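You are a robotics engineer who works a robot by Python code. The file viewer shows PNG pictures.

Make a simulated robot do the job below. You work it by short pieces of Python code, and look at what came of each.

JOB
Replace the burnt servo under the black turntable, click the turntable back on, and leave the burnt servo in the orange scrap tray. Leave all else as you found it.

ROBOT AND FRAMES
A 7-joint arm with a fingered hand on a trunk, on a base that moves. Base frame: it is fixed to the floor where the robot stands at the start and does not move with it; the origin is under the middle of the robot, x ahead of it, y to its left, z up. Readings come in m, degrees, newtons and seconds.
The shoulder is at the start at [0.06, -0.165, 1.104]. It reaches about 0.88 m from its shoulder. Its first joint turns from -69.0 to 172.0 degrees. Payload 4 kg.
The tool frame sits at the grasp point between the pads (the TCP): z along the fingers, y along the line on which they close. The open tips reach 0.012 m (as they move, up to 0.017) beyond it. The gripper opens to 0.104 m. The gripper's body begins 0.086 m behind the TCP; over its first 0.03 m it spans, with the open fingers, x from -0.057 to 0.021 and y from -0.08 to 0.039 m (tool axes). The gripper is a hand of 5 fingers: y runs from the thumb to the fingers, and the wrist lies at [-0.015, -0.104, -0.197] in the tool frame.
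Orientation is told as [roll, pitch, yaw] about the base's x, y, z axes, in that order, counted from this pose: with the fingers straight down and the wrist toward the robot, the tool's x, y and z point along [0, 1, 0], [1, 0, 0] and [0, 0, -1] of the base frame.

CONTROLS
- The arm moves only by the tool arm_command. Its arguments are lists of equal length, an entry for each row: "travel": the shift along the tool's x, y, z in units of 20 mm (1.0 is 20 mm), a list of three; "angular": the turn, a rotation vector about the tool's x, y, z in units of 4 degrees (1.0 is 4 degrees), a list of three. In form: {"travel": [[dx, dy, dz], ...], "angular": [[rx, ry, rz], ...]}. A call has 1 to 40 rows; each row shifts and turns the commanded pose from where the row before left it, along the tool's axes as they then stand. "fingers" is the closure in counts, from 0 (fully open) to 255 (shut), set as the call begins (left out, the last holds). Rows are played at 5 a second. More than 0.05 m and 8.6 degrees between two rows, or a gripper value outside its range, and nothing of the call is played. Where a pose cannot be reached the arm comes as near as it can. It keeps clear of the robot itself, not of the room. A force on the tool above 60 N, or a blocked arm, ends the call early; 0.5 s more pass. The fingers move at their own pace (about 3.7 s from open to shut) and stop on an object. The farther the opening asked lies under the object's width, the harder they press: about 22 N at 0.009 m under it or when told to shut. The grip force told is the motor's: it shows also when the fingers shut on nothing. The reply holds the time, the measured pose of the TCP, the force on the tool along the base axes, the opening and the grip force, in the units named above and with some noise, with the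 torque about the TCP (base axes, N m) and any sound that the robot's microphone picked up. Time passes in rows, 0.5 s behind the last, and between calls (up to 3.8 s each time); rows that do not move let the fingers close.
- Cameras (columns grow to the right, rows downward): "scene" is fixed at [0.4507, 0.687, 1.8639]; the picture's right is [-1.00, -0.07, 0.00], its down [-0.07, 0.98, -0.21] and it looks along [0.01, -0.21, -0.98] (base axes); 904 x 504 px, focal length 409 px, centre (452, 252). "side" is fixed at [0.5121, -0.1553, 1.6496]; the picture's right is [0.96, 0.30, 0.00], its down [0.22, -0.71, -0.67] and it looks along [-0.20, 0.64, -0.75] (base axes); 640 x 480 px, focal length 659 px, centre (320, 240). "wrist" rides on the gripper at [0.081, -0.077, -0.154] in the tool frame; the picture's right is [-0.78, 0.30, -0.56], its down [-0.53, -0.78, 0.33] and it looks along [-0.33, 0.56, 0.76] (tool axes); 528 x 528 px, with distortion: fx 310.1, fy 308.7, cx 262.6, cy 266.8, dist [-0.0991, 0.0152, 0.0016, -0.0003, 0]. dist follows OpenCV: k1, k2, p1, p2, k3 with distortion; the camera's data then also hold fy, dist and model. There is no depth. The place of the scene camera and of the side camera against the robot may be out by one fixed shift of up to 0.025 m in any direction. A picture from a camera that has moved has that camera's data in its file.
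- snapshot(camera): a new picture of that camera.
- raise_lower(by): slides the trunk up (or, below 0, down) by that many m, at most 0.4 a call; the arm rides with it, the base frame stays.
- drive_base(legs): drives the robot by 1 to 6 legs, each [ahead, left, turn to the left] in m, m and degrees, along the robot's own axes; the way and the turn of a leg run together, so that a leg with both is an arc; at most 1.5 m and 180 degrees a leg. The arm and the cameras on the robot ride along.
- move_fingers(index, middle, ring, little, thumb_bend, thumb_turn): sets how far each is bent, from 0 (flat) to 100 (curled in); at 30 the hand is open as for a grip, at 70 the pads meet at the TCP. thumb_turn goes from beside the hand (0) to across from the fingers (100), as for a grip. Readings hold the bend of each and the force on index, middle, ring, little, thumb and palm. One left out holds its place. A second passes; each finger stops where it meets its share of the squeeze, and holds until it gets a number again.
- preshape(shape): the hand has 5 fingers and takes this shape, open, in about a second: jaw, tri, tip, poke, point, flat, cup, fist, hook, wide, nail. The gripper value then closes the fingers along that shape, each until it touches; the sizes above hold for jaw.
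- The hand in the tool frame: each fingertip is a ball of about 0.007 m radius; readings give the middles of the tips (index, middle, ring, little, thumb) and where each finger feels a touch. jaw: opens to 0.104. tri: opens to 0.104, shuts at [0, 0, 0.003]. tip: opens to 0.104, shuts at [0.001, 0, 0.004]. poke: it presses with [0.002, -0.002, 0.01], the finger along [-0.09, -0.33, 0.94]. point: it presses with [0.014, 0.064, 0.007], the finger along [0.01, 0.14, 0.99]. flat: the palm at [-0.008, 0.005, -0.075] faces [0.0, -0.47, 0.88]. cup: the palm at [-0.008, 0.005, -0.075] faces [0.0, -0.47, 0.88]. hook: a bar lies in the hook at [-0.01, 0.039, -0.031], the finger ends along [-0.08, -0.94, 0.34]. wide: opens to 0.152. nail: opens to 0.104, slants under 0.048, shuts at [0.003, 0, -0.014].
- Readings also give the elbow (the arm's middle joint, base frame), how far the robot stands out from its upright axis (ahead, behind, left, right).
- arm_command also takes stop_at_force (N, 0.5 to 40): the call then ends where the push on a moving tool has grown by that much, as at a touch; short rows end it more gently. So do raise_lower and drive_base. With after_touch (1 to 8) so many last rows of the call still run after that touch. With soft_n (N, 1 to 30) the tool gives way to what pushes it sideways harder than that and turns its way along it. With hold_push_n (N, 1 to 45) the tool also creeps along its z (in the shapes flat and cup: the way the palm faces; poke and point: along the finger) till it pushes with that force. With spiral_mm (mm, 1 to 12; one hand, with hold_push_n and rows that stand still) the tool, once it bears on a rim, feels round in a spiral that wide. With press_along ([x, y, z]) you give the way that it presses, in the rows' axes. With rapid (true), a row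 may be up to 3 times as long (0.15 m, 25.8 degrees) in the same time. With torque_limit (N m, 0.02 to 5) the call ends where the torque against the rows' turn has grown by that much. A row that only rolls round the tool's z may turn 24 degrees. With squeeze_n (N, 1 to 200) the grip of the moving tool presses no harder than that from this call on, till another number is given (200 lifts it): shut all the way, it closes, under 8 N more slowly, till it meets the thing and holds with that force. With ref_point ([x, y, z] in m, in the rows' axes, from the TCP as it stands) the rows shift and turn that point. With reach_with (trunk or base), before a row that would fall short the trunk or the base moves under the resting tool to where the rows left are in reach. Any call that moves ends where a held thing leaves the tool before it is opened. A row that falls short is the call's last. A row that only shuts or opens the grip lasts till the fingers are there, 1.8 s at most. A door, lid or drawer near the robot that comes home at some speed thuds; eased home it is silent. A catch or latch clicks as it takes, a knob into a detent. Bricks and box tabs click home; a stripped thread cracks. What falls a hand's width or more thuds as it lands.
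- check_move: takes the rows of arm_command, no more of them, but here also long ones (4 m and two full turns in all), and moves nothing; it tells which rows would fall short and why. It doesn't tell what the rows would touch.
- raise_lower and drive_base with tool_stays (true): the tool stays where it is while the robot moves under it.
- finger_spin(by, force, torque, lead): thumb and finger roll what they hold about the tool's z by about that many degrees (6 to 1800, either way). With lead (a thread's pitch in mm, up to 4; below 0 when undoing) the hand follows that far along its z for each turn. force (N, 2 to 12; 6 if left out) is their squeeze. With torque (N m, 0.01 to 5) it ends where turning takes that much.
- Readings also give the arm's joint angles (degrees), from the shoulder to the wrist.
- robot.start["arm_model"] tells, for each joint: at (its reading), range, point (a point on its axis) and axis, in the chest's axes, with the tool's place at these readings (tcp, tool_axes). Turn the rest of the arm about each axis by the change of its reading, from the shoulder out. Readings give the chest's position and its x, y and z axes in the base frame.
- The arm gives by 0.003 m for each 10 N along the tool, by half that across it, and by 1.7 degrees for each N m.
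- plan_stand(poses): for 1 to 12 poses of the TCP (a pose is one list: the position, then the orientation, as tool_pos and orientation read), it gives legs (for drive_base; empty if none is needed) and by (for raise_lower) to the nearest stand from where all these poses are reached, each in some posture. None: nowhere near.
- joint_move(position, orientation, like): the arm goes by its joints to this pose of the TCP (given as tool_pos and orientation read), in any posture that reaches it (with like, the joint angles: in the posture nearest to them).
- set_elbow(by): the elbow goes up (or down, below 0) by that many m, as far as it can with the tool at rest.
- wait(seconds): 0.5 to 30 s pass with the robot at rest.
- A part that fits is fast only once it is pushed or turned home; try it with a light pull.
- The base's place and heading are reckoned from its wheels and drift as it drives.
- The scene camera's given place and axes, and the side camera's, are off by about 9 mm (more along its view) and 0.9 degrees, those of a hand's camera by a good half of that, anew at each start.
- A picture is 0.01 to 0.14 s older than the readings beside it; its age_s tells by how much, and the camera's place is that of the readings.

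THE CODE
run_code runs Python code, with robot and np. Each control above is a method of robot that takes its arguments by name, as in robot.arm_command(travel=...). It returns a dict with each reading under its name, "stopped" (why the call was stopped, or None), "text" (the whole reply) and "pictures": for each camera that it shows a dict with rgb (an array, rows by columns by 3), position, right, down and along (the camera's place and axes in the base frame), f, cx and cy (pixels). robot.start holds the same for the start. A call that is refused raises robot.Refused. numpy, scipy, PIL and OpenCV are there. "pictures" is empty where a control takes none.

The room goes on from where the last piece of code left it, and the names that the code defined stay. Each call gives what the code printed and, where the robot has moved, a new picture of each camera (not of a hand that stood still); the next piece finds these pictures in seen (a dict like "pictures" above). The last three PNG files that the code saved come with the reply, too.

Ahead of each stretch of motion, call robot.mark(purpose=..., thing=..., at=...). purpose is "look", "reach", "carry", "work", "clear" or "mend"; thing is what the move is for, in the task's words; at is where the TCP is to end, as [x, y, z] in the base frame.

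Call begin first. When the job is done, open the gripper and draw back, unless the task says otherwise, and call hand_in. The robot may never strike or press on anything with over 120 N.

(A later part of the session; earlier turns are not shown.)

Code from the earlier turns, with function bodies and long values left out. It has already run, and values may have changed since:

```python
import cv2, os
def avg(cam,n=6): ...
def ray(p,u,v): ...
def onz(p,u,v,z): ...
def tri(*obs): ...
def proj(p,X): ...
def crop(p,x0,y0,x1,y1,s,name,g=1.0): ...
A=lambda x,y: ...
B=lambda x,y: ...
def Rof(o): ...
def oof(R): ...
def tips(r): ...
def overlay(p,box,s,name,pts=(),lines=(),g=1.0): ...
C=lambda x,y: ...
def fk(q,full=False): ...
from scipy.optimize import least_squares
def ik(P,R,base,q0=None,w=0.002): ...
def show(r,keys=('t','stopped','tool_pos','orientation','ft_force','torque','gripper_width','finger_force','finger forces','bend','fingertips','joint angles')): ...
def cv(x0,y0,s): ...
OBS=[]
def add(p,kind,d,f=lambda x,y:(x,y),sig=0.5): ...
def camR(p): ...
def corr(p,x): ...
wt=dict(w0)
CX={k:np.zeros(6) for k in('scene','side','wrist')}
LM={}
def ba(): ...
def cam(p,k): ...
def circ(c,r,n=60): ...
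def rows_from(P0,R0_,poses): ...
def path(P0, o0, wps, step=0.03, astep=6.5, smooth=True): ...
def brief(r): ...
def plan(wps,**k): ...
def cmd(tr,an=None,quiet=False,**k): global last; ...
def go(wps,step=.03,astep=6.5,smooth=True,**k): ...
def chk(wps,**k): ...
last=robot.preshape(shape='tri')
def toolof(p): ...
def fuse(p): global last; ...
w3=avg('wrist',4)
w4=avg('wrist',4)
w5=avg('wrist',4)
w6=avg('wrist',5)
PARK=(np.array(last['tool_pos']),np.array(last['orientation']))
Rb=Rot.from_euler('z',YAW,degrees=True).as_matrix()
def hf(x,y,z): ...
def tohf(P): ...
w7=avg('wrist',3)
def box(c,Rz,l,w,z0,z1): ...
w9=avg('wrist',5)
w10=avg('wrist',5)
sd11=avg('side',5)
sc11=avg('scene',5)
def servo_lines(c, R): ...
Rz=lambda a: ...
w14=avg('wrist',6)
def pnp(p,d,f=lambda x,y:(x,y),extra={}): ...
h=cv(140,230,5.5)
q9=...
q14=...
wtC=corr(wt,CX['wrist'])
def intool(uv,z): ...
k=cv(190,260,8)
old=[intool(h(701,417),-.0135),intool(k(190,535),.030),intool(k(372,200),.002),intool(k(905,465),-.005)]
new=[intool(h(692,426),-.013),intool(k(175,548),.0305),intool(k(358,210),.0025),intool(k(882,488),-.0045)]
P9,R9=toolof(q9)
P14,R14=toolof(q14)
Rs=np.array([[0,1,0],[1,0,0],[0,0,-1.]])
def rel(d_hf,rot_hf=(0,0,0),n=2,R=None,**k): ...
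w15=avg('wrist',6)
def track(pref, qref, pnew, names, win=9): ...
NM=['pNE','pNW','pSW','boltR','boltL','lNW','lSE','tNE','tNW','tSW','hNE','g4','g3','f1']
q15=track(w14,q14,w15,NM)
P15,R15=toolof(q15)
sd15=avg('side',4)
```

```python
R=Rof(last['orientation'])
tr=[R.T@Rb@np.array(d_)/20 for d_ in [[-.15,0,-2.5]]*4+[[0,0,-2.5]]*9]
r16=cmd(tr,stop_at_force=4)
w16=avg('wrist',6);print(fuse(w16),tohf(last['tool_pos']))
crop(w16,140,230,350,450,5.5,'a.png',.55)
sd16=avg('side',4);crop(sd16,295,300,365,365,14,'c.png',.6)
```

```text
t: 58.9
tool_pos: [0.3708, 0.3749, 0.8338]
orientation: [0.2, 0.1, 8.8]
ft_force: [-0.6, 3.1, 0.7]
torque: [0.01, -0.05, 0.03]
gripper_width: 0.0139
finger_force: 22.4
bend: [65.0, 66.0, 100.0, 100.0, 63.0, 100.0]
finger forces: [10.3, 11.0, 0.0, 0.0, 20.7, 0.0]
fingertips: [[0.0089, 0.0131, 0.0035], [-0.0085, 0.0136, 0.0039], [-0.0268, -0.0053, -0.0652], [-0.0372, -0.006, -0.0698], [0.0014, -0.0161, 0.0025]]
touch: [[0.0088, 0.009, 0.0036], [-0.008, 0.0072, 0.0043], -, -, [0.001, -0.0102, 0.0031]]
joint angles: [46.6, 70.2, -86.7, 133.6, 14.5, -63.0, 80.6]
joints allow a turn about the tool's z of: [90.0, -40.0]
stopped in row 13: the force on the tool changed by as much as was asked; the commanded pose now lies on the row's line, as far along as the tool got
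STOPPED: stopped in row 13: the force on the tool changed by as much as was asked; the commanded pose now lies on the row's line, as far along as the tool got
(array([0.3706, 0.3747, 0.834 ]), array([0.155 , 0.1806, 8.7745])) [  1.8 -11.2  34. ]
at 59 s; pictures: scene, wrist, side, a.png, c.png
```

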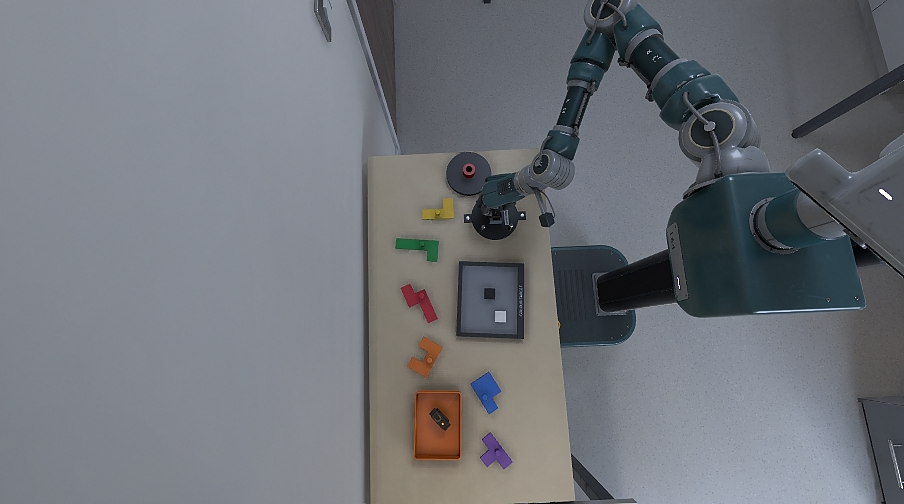

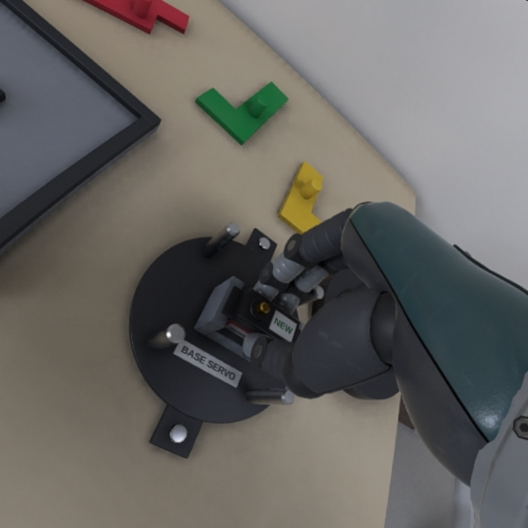

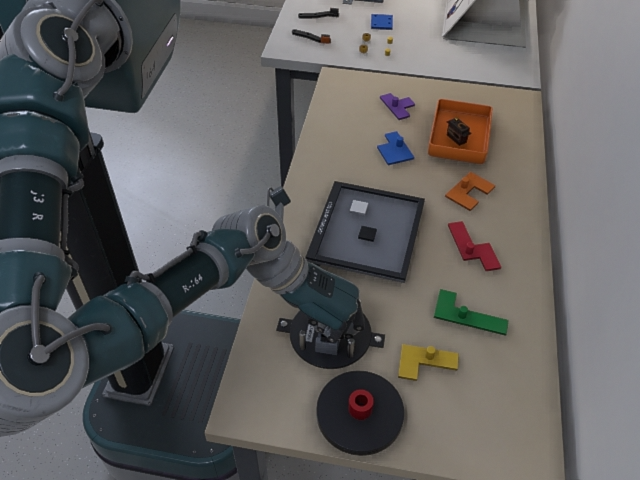

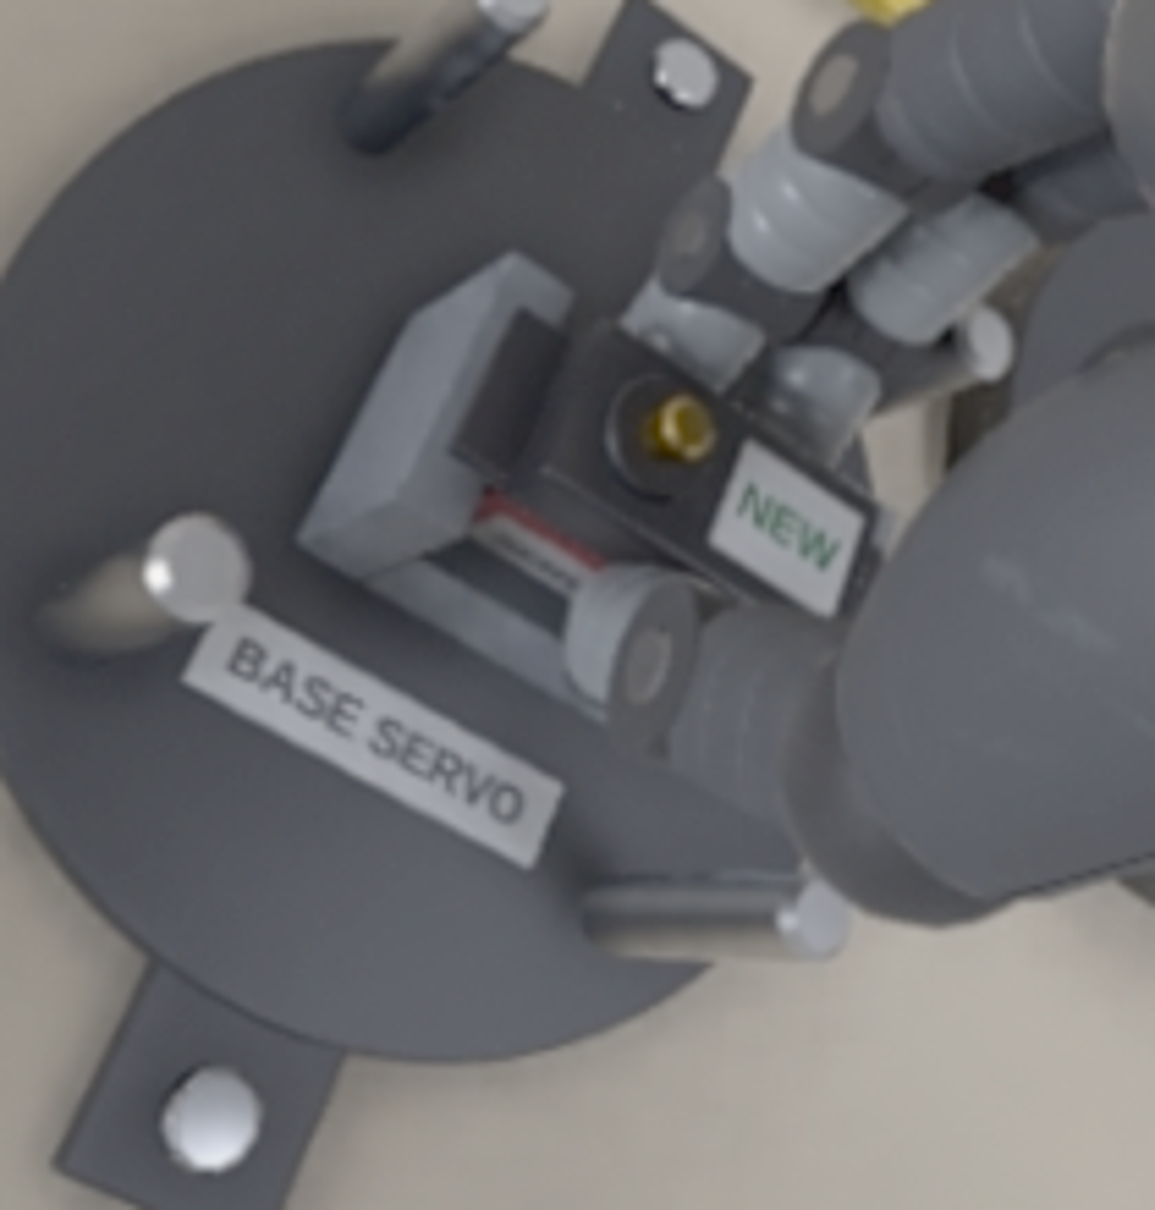

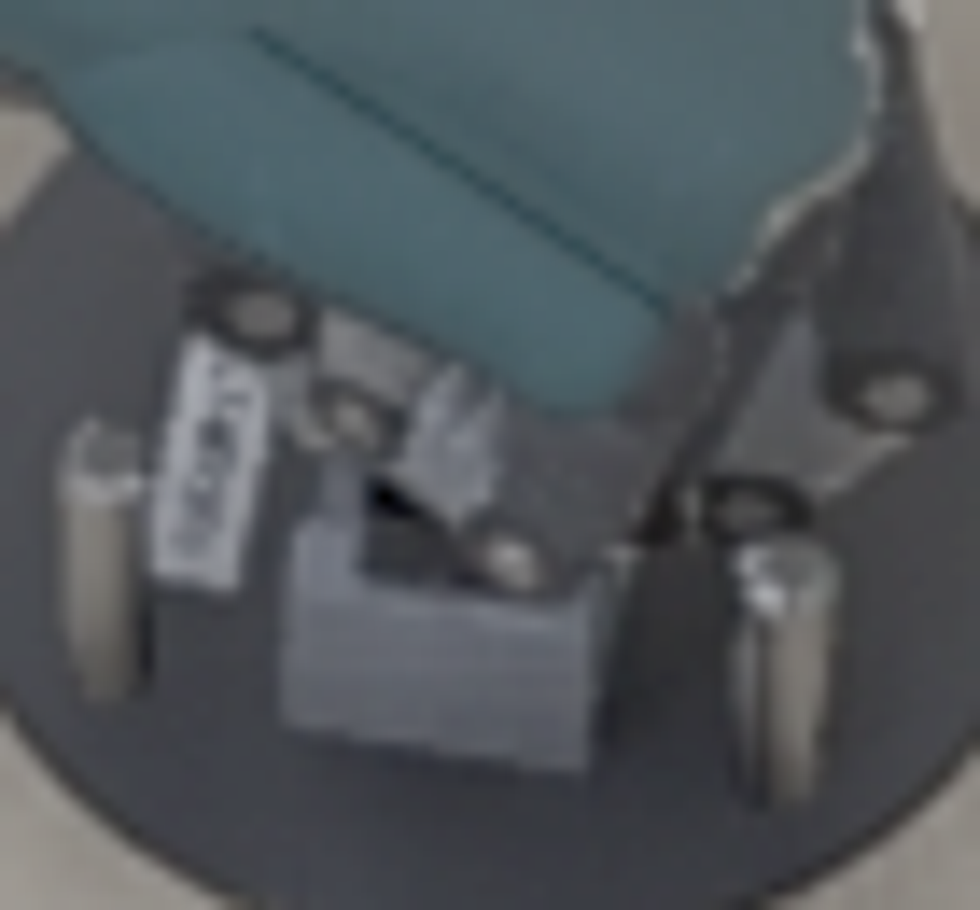

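```python
robot.mark(purpose='work',thing='new servo',at=[.3706,.375,.8325])
r17=rel([0,.5,-3.2],n=3,stop_at_force=12)
w17=avg('wrist',6);print(fuse(w17),tohf(last['tool_pos']))
NM2=['pNW','pSW','pSE','boltR','boltL','lNW','lSE','tSE','tNW','tSW','hNE','g4','g3','f1']
for w in(w16,w17):
    q=track(w9,q9,w,NM2);P,R=toolof(q);print(tohf(P),oof(R))
q17=q
overlay(cam(q17,'wrist'),(190,260,330,380),8,'a.png',[],servo_lines(hf(1.6,-10.4,1.2),Rb),g=.5)
overlay(cam(q9,'wrist'),(190,260,330,380),8,'b.png',[],servo_lines(hf(1.6,-10.4,1.2),Rb),g=.5)
```

```text
t: 59.7
tool_pos: [0.3697, 0.3744, 0.8337]
orientation: [0.2, 0.0, 8.8]
ft_force: [-0.6, 1.2, 5.6]
torque: [-0.02, -0.03, 0.04]
gripper_width: 0.014
finger_force: 22.4
bend: [66.0, 66.0, 100.0, 100.0, 63.0, 100.0]
finger forces: [10.4, 11.1, 0.1, 0.1, 21.8, 0.1]
fingertips: [[0.0089, 0.0131, 0.0035], [-0.0076, 0.0113, 0.0034], [-0.0268, -0.0053, -0.0652], [-0.0372, -0.006, -0.0698], [0.0014, -0.0161, 0.0025]]
touch: [[0.0094, 0.0091, 0.0044], [-0.0085, 0.0074, 0.0036], -, -, [0.0014, -0.0107, 0.0028]]
joint angles: [46.5, 70.1, -86.7, 133.5, 14.2, -62.9, 80.7]
joints allow a turn about the tool's z of: [90.0, -40.0]
STOPPED: None
(array([0.3703, 0.3741, 0.8334]), array([0.1396, 0.0639, 8.7648])) [  1.3 -11.7  33.4]
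pnp rms 1.14 [0.     0.0009 0.0017 0.0012 0.0008 0.    ]
[  2.1 -12.5  32.8] [0.0937 0.1833 8.7694]
pnp rms 0.92 [-0.0002  0.0004  0.0008  0.0012  0.0005  0.    ]
[  2.2 -12.3  32.3] [0.0801 0.059  8.7564]
at 60 s; pictures: scene, wrist, side, a.png, b.png
```

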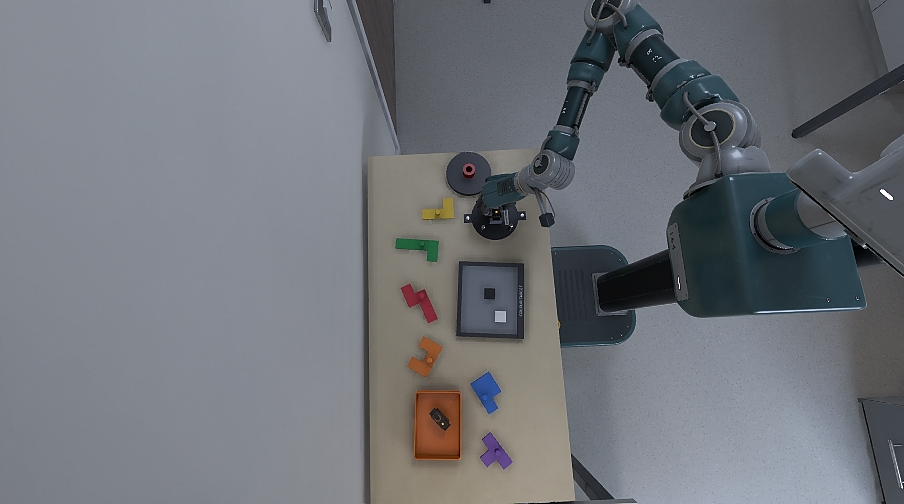

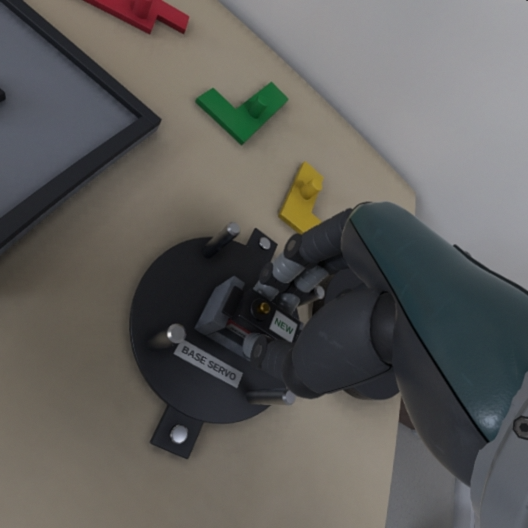

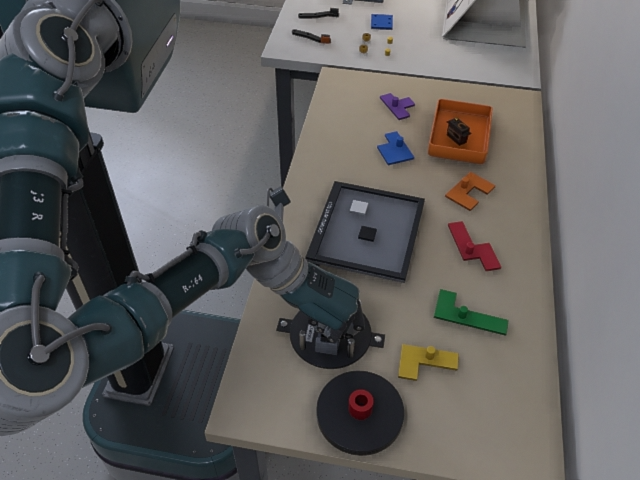

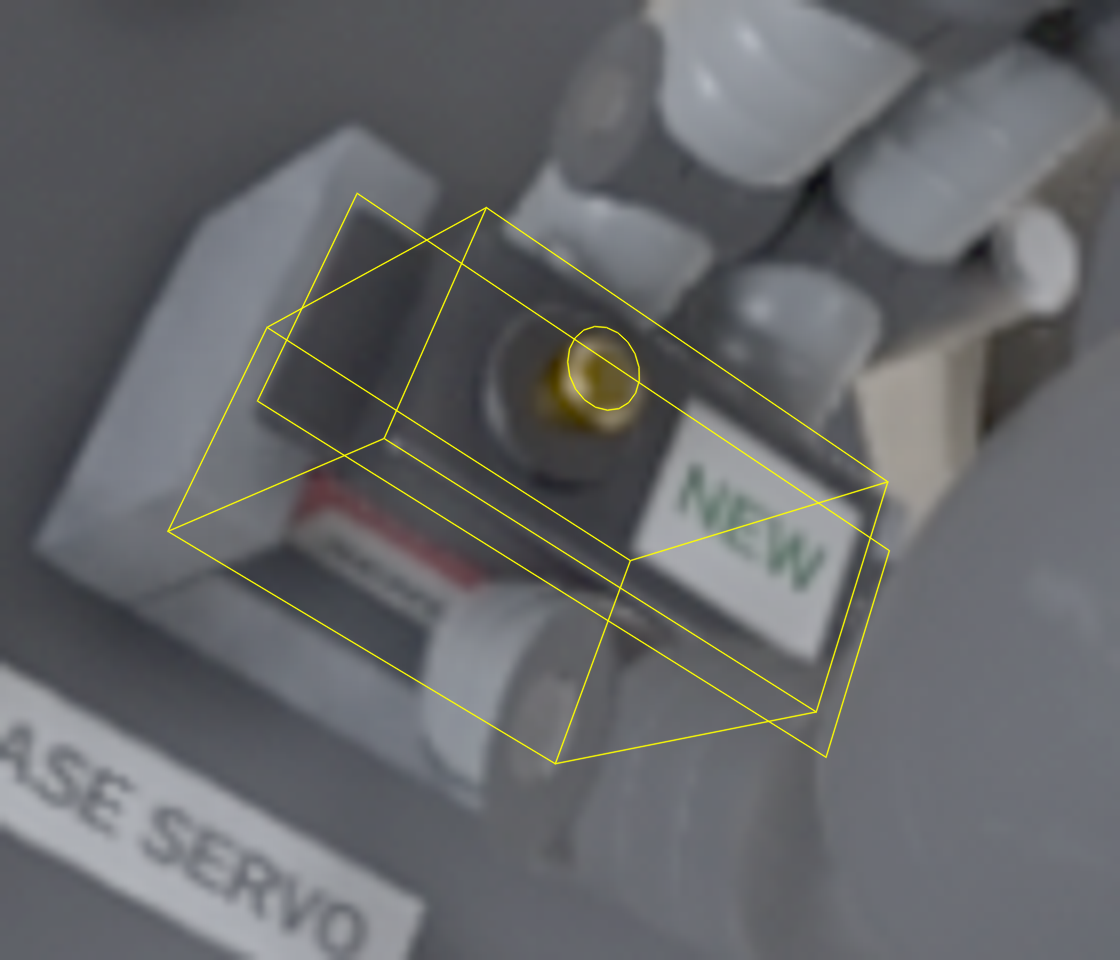

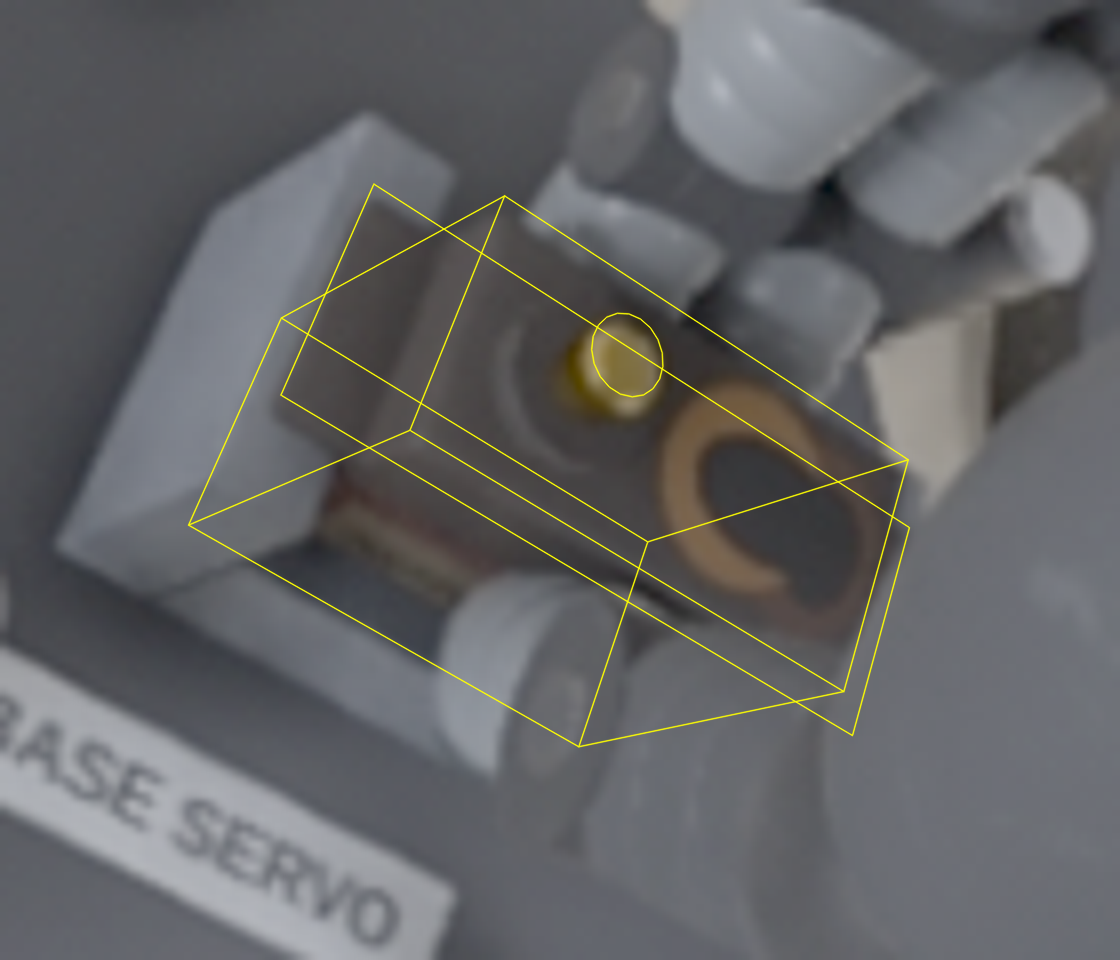

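```python
def hubhole(p,uv,rad):
    a=p['rgb'].astype(float);x0,y0=int(uv[0]-rad),int(uv[1]-rad);s=a[y0:y0+2*rad+1,x0:x0+2*rad+1,0]
    yy,xx=np.mgrid[:s.shape[0],:s.shape[1]];m=((xx+x0-uv[0])**2+(yy+y0-uv[1])**2)<=rad**2
    hi=np.percentile(s[m],80);lo=np.percentile(s[m],10);wg=np.clip((hi-s)/(hi-lo)-.25,0,.5)*m
    return (xx*wg).sum()/wg.sum()+x0,(yy*wg).sum()/wg.sum()+y0
u1=hubhole(sd11,(361,400),7);u2=hubhole(sc11,(468.5,169),5);print(u1,u2)
HP,e=tri((cam(sd11,'side'),*u1),(cam(sc11,'scene'),*u2),(cam(w7,'wrist'),*hubhole(w7,(277,318),19)));print(HP,e)
robot.mark(purpose='clear',thing='new servo',at=[.3703,.3741,.8334])
r=cmd([[0,0,0]],fingers=160,quiet=True);print(r['gripper_width'],r['ft_force'],r['tool_pos'])
w18=avg('wrist',3);P,o=fuse(w18)
robot.mark(purpose='reach',thing='black turntable',at=[float(HP[0]),float(HP[1]),.829])
if r['gripper_width']>.03 and np.linalg.norm(HP[:2]-PARK[0][:2])<.006:
    r19=go([[P[0],P[1],.878,0,0,8.8],[HP[0],HP[1],.880,0,0,45],[HP[0],HP[1],.858,0,0,45]],step=.02,fingers=135)
w19=avg('wrist',5);print(fuse(w19))
overlay(cam(w19,'wrist'),(0,80,360,450),3.4,'a.png',list(tips(last))+[LM[n] for n in('spl','pNE','pSE','pSW','boltR','hSW','hSE')],[circ(HP,.016)],g=.6)
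```

```text
(np.float64(360.67105263157896), np.float64(400.11686871673567)) (np.float64(468.49309484533273), np.float64(168.67063843710378))
[0.445  0.2717 0.8348] [0.0003149309195123757, 0.0006914070502178287, 0.0008200612401814937]
0.0391 [-0.5, 0.5, -0.6] [0.3696, 0.3745, 0.8339]
t: 65.1
tool_pos: [0.4462, 0.2734, 0.8533]
orientation: [0.2, -0.3, 45.0]
ft_force: [-0.2, -0.6, -0.2]
torque: [0.01, 0.0, -0.03]
gripper_width: 0.0475
finger_force: 0.1
bend: [51.0, 51.0, 95.0, 96.0, 53.0, 100.0]
finger forces: [0.0, 0.1, 0.1, 0.1, 0.0, 0.1]
fingertips: [[0.0092, 0.0306, 0.0036], [-0.0092, 0.0321, 0.0045], [-0.0251, -0.0075, -0.0563], [-0.0371, -0.0074, -0.0619], [0.0002, -0.0316, 0.0033]]
joint angles: [57.5, 81.7, -85.4, 109.5, 85.0, -29.2, -14.4]
joints allow a turn about the tool's z of: [0.0, -170.0]
STOPPED: None
(array([0.4468, 0.2728, 0.8536]), array([ 0.1602, -0.2617, 44.85  ]))
at 65 s; pictures: scene, wrist, side, a.png
```

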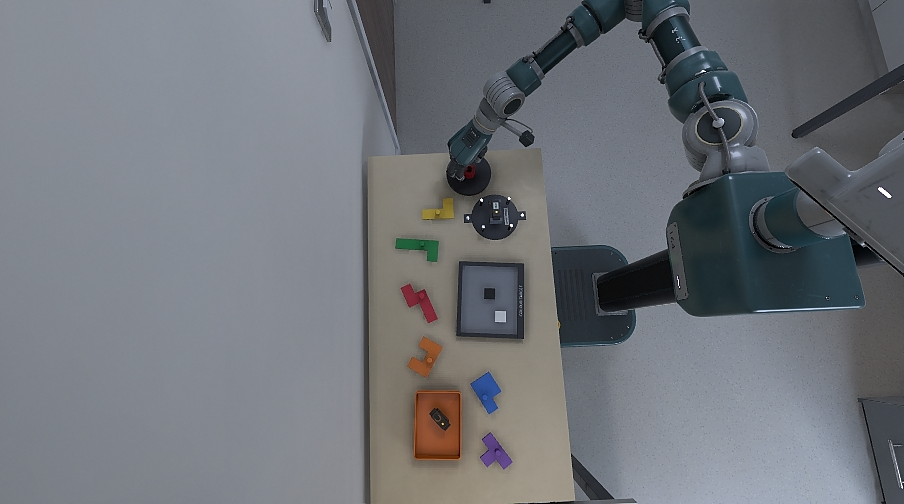

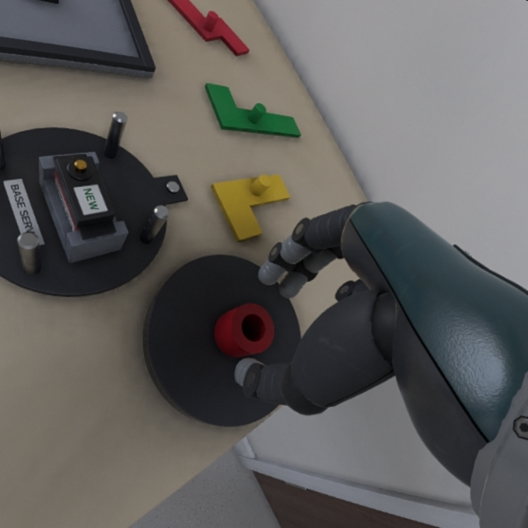

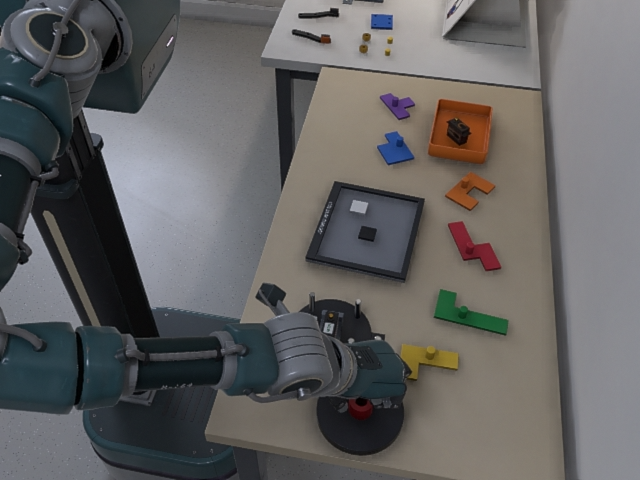

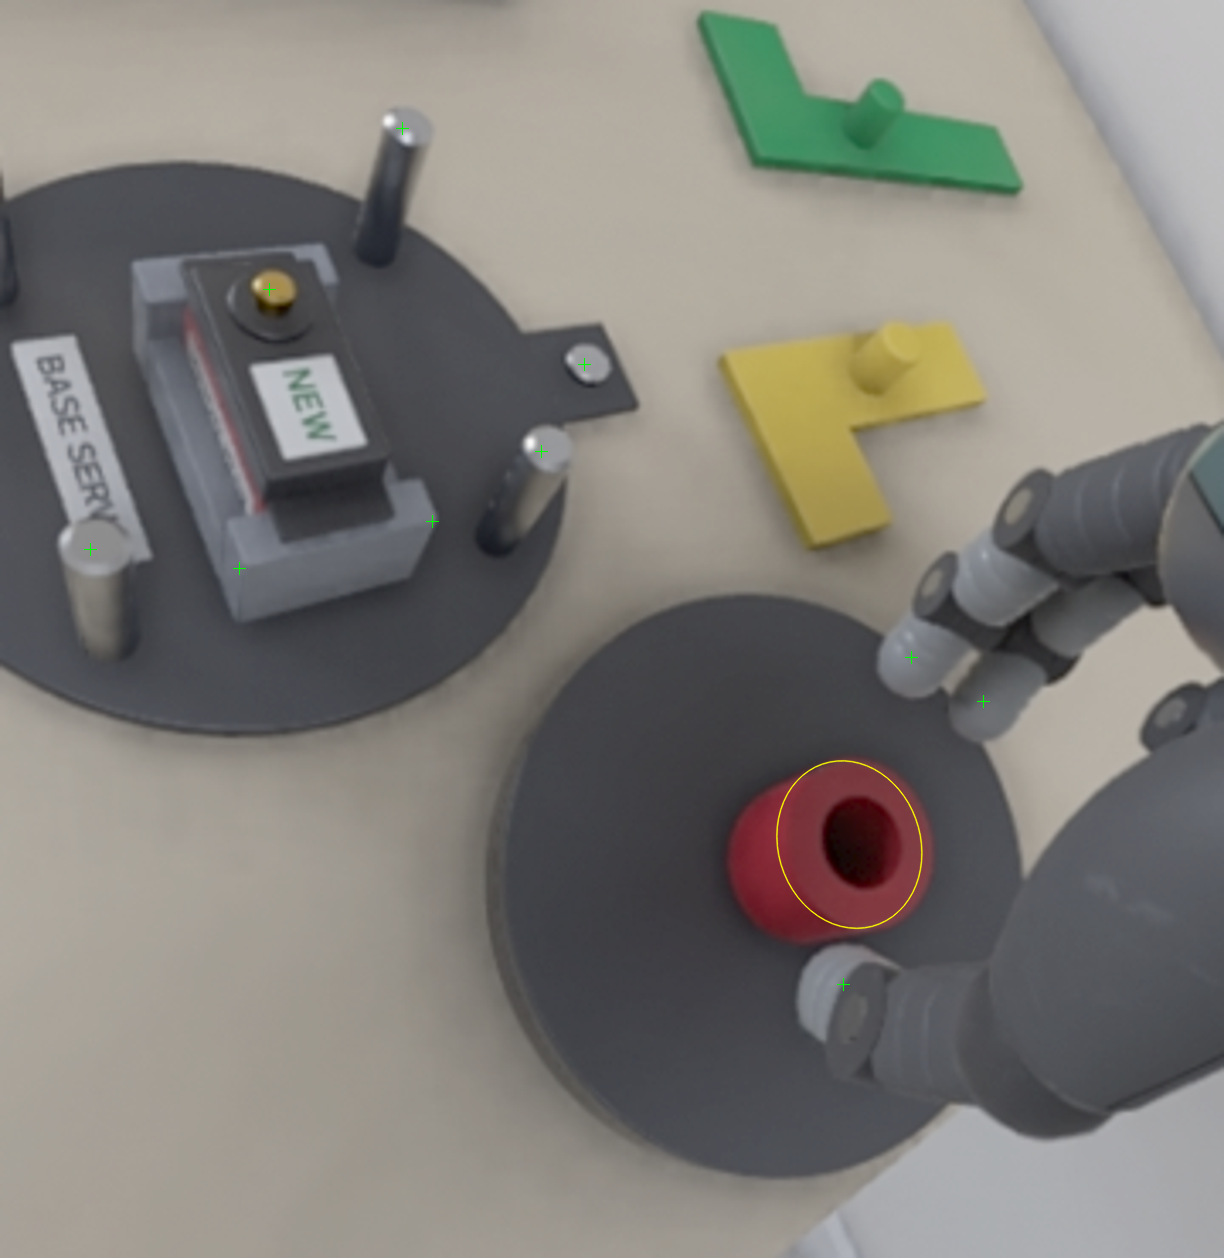

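```python
def solved(p): return pnp(p,{o[2]:tuple(o[3]) for o in OBS if o[0] is p and o[4]<.9})
q3=solved(w3);q4=solved(w4);q5=solved(w5);q6=solved(w6)
NM3=['pNE','pSE','pSW','boltR','hNW','hSW','hSE','lNW','lNE','tNE','tSE','g4','g3','y5','y3']
q19=track(w5,q5,w19,NM3)
P6,R6=toolof(q6);P19,R19=toolof(q19);print(P6,oof(R6),P19,oof(R19))
d_=Rb.T@(P6-P19)*1000+[0.3,0,-.5];print(d_)
if np.abs(d_[:2]).max()<5:
    r=rel(d_,[-.15,.25,.2],n=5,stop_at_force=6,quiet=True);print(r['tool_pos'],r['orientation'],r['ft_force'],r['stopped'])
    w20a=avg('wrist',3);print(hubhole(w20a,(277,318),19),hubhole(w3,(277,318),19),hubhole(w6,(277,318),19))
    if r['stopped'] is None: r20=cmd([[0,0,0]]*2,fingers=255)
w20=avg('wrist',5);print(fuse(w20));q20=track(w6,q6,w20,NM3);P20,R20=toolof(q20);print(P20,oof(R20),hubhole(w20,(277,318),19))
crop(w20,90,210,370,480,4,'a.png',.6)
```

```text
pnp rms 0.31 [ 0.0003  0.0002  0.0003 -0.0001  0.0001 -0.0004]
pnp rms 0.53 [-0.0012  0.0002 -0.0006 -0.0001 -0.0007  0.0001]
pnp rms 0.36 [ 0.0004  0.0006 -0.0003 -0.     -0.0001 -0.0006]
pnp rms 0.63 [-0.0002 -0.0006 -0.0003  0.0004  0.0003  0.0006]
pnp rms 22.93 [ 0.003  -0.0036 -0.0103 -0.0056  0.0192 -0.0371]
[0.4454 0.274  0.8291] [-0.1721  0.2697 44.8809] [0.4471 0.2702 0.8673] [-2.0143  0.1641 45.7663]
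[ -0.9201   3.9846 -38.7069]
[0.4459, 0.2753, 0.8271] [-0.1, 0.0, 44.8] [0.2, -0.9, 0.7] stopped in row 5: the force on the tool changed by as much as was asked; the commanded pose now lies on the row's line, as far along as the tool got
(np.float64(278.7974649766511), np.float64(320.6028685790527)) (np.float64(275.1283591527031), np.float64(318.0969807145115)) (np.float64(275.94674130347863), np.float64(319.25541783286684))
(array([0.4453, 0.2749, 0.8261]), array([-0.1086,  0.056 , 44.8111]))
pnp rms 0.52 [0.0011 0.0006 0.0005 0.0002 0.0008 0.0002]
[0.4459 0.2737 0.8252] [-0.1411  0.0735 44.8036] (np.float64(278.782622692803), np.float64(320.5986550293318))
at 67 s; pictures: scene, wrist, side, a.png
```

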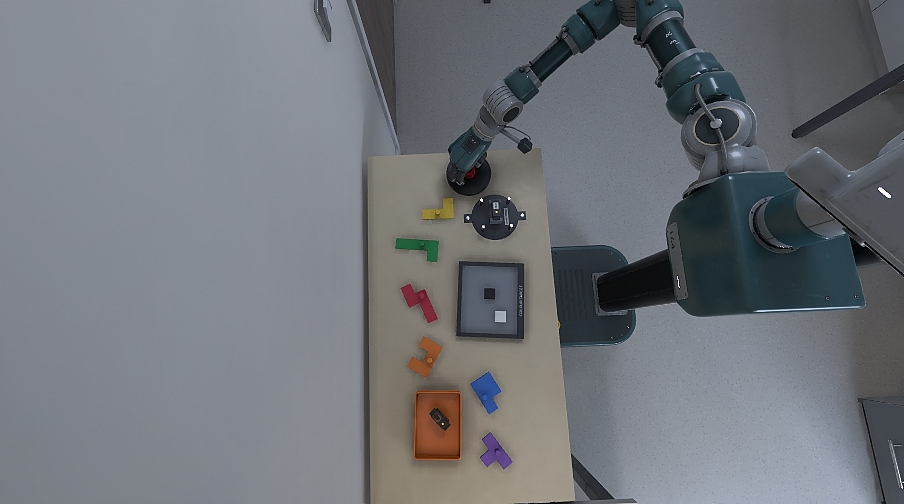

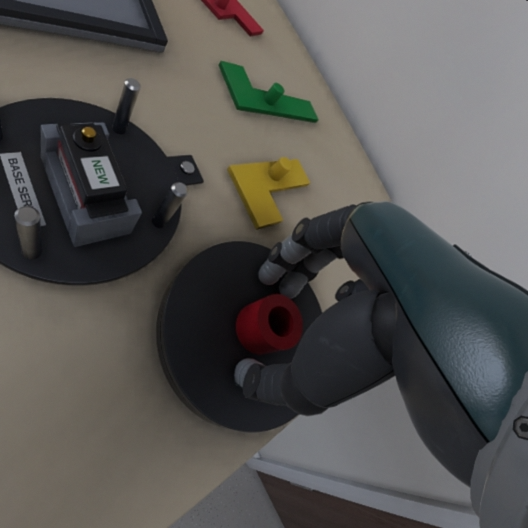

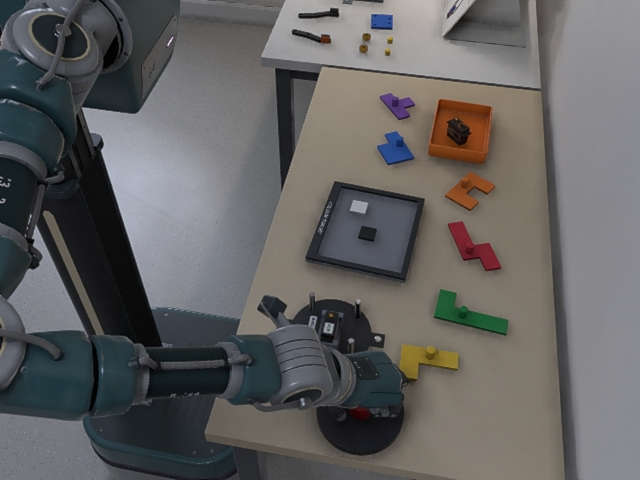

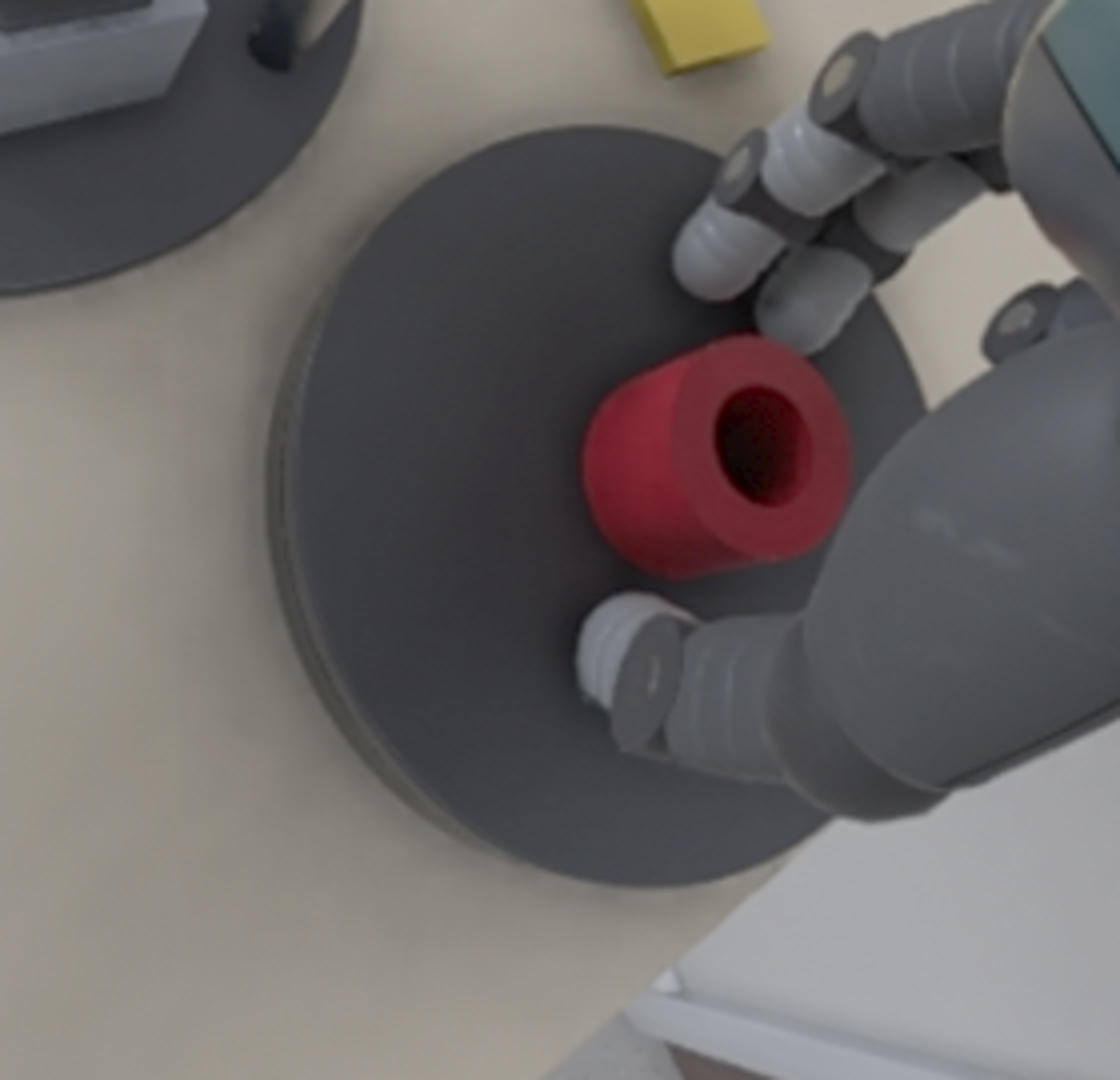

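```python
robot.mark(purpose='reach',thing='black turntable',at=[.4453,.2745,.828])
r21=cmd([[-.02,-.02,-.06],[-.02,-.02,-.05]]+[[0,0,0]]*6,fingers=255)
w21=avg('wrist',5);print(fuse(w21));q21=track(w6,q6,w21,NM3);P21,R21=toolof(q21);print(P21,oof(R21),hubhole(w21,(277,318),19))
crop(w21,90,210,370,480,4,'a.png',.6)
crop(w20,30,100,160,260,7,'b.png',.55)
overlay(cam(q20,'wrist'),(30,100,160,260),7,'b.png',[LM['spl']],servo_lines(hf(.4,-9.8,1.8),Rb),g=.55)
overlay(cam(q6,'wrist'),(30,100,160,260),7,'c.png',[LM['spl']],servo_lines(hf(.4,-9.8,1.8),Rb),g=.55)
```

```text
t: 69.2
tool_pos: [0.4448, 0.2734, 0.8275]
orientation: [-0.1, 0.0, 44.8]
ft_force: [-0.4, 0.4, 0.4]
mean force: [-0.13, -0.06, 0.24]
torque: [0.03, 0.05, 0.04]
gripper_width: 0.0215
finger_force: 22.2
bend: [62.0, 62.0, 100.0, 100.0, 60.0, 100.0]
finger forces: [8.7, 9.3, 0.1, 0.1, 19.5, 0.0]
fingertips: [[0.0105, 0.0181, 0.0043], [-0.0102, 0.0179, 0.0046], [-0.0254, -0.0072, -0.0615], [-0.0351, -0.0087, -0.0681], [-0.0001, -0.0197, 0.003]]
touch: [[0.0079, 0.0137, 0.0047], [-0.0082, 0.0146, 0.0044], -, -, [0.0008, -0.0147, 0.0032]]
joint angles: [54.8, 79.6, -86.2, 107.3, 82.5, -26.3, -13.8]
joints allow a turn about the tool's z of: [0.0, 0.0]
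STOPPED: None
(array([0.4446, 0.2725, 0.8272]), array([-0.154 ,  0.0717, 44.7503]))
pnp rms 0.43 [ 0.0004 -0.0007  0.0009  0.0018 -0.0005 -0.0008]
[0.4455 0.2725 0.8267] [-0.1817  0.0944 44.8002] (np.float64(277.3010272819131), np.float64(317.0948972718087))
at 69 s; pictures: scene, wrist, side, a.png, b.png, c.png
```

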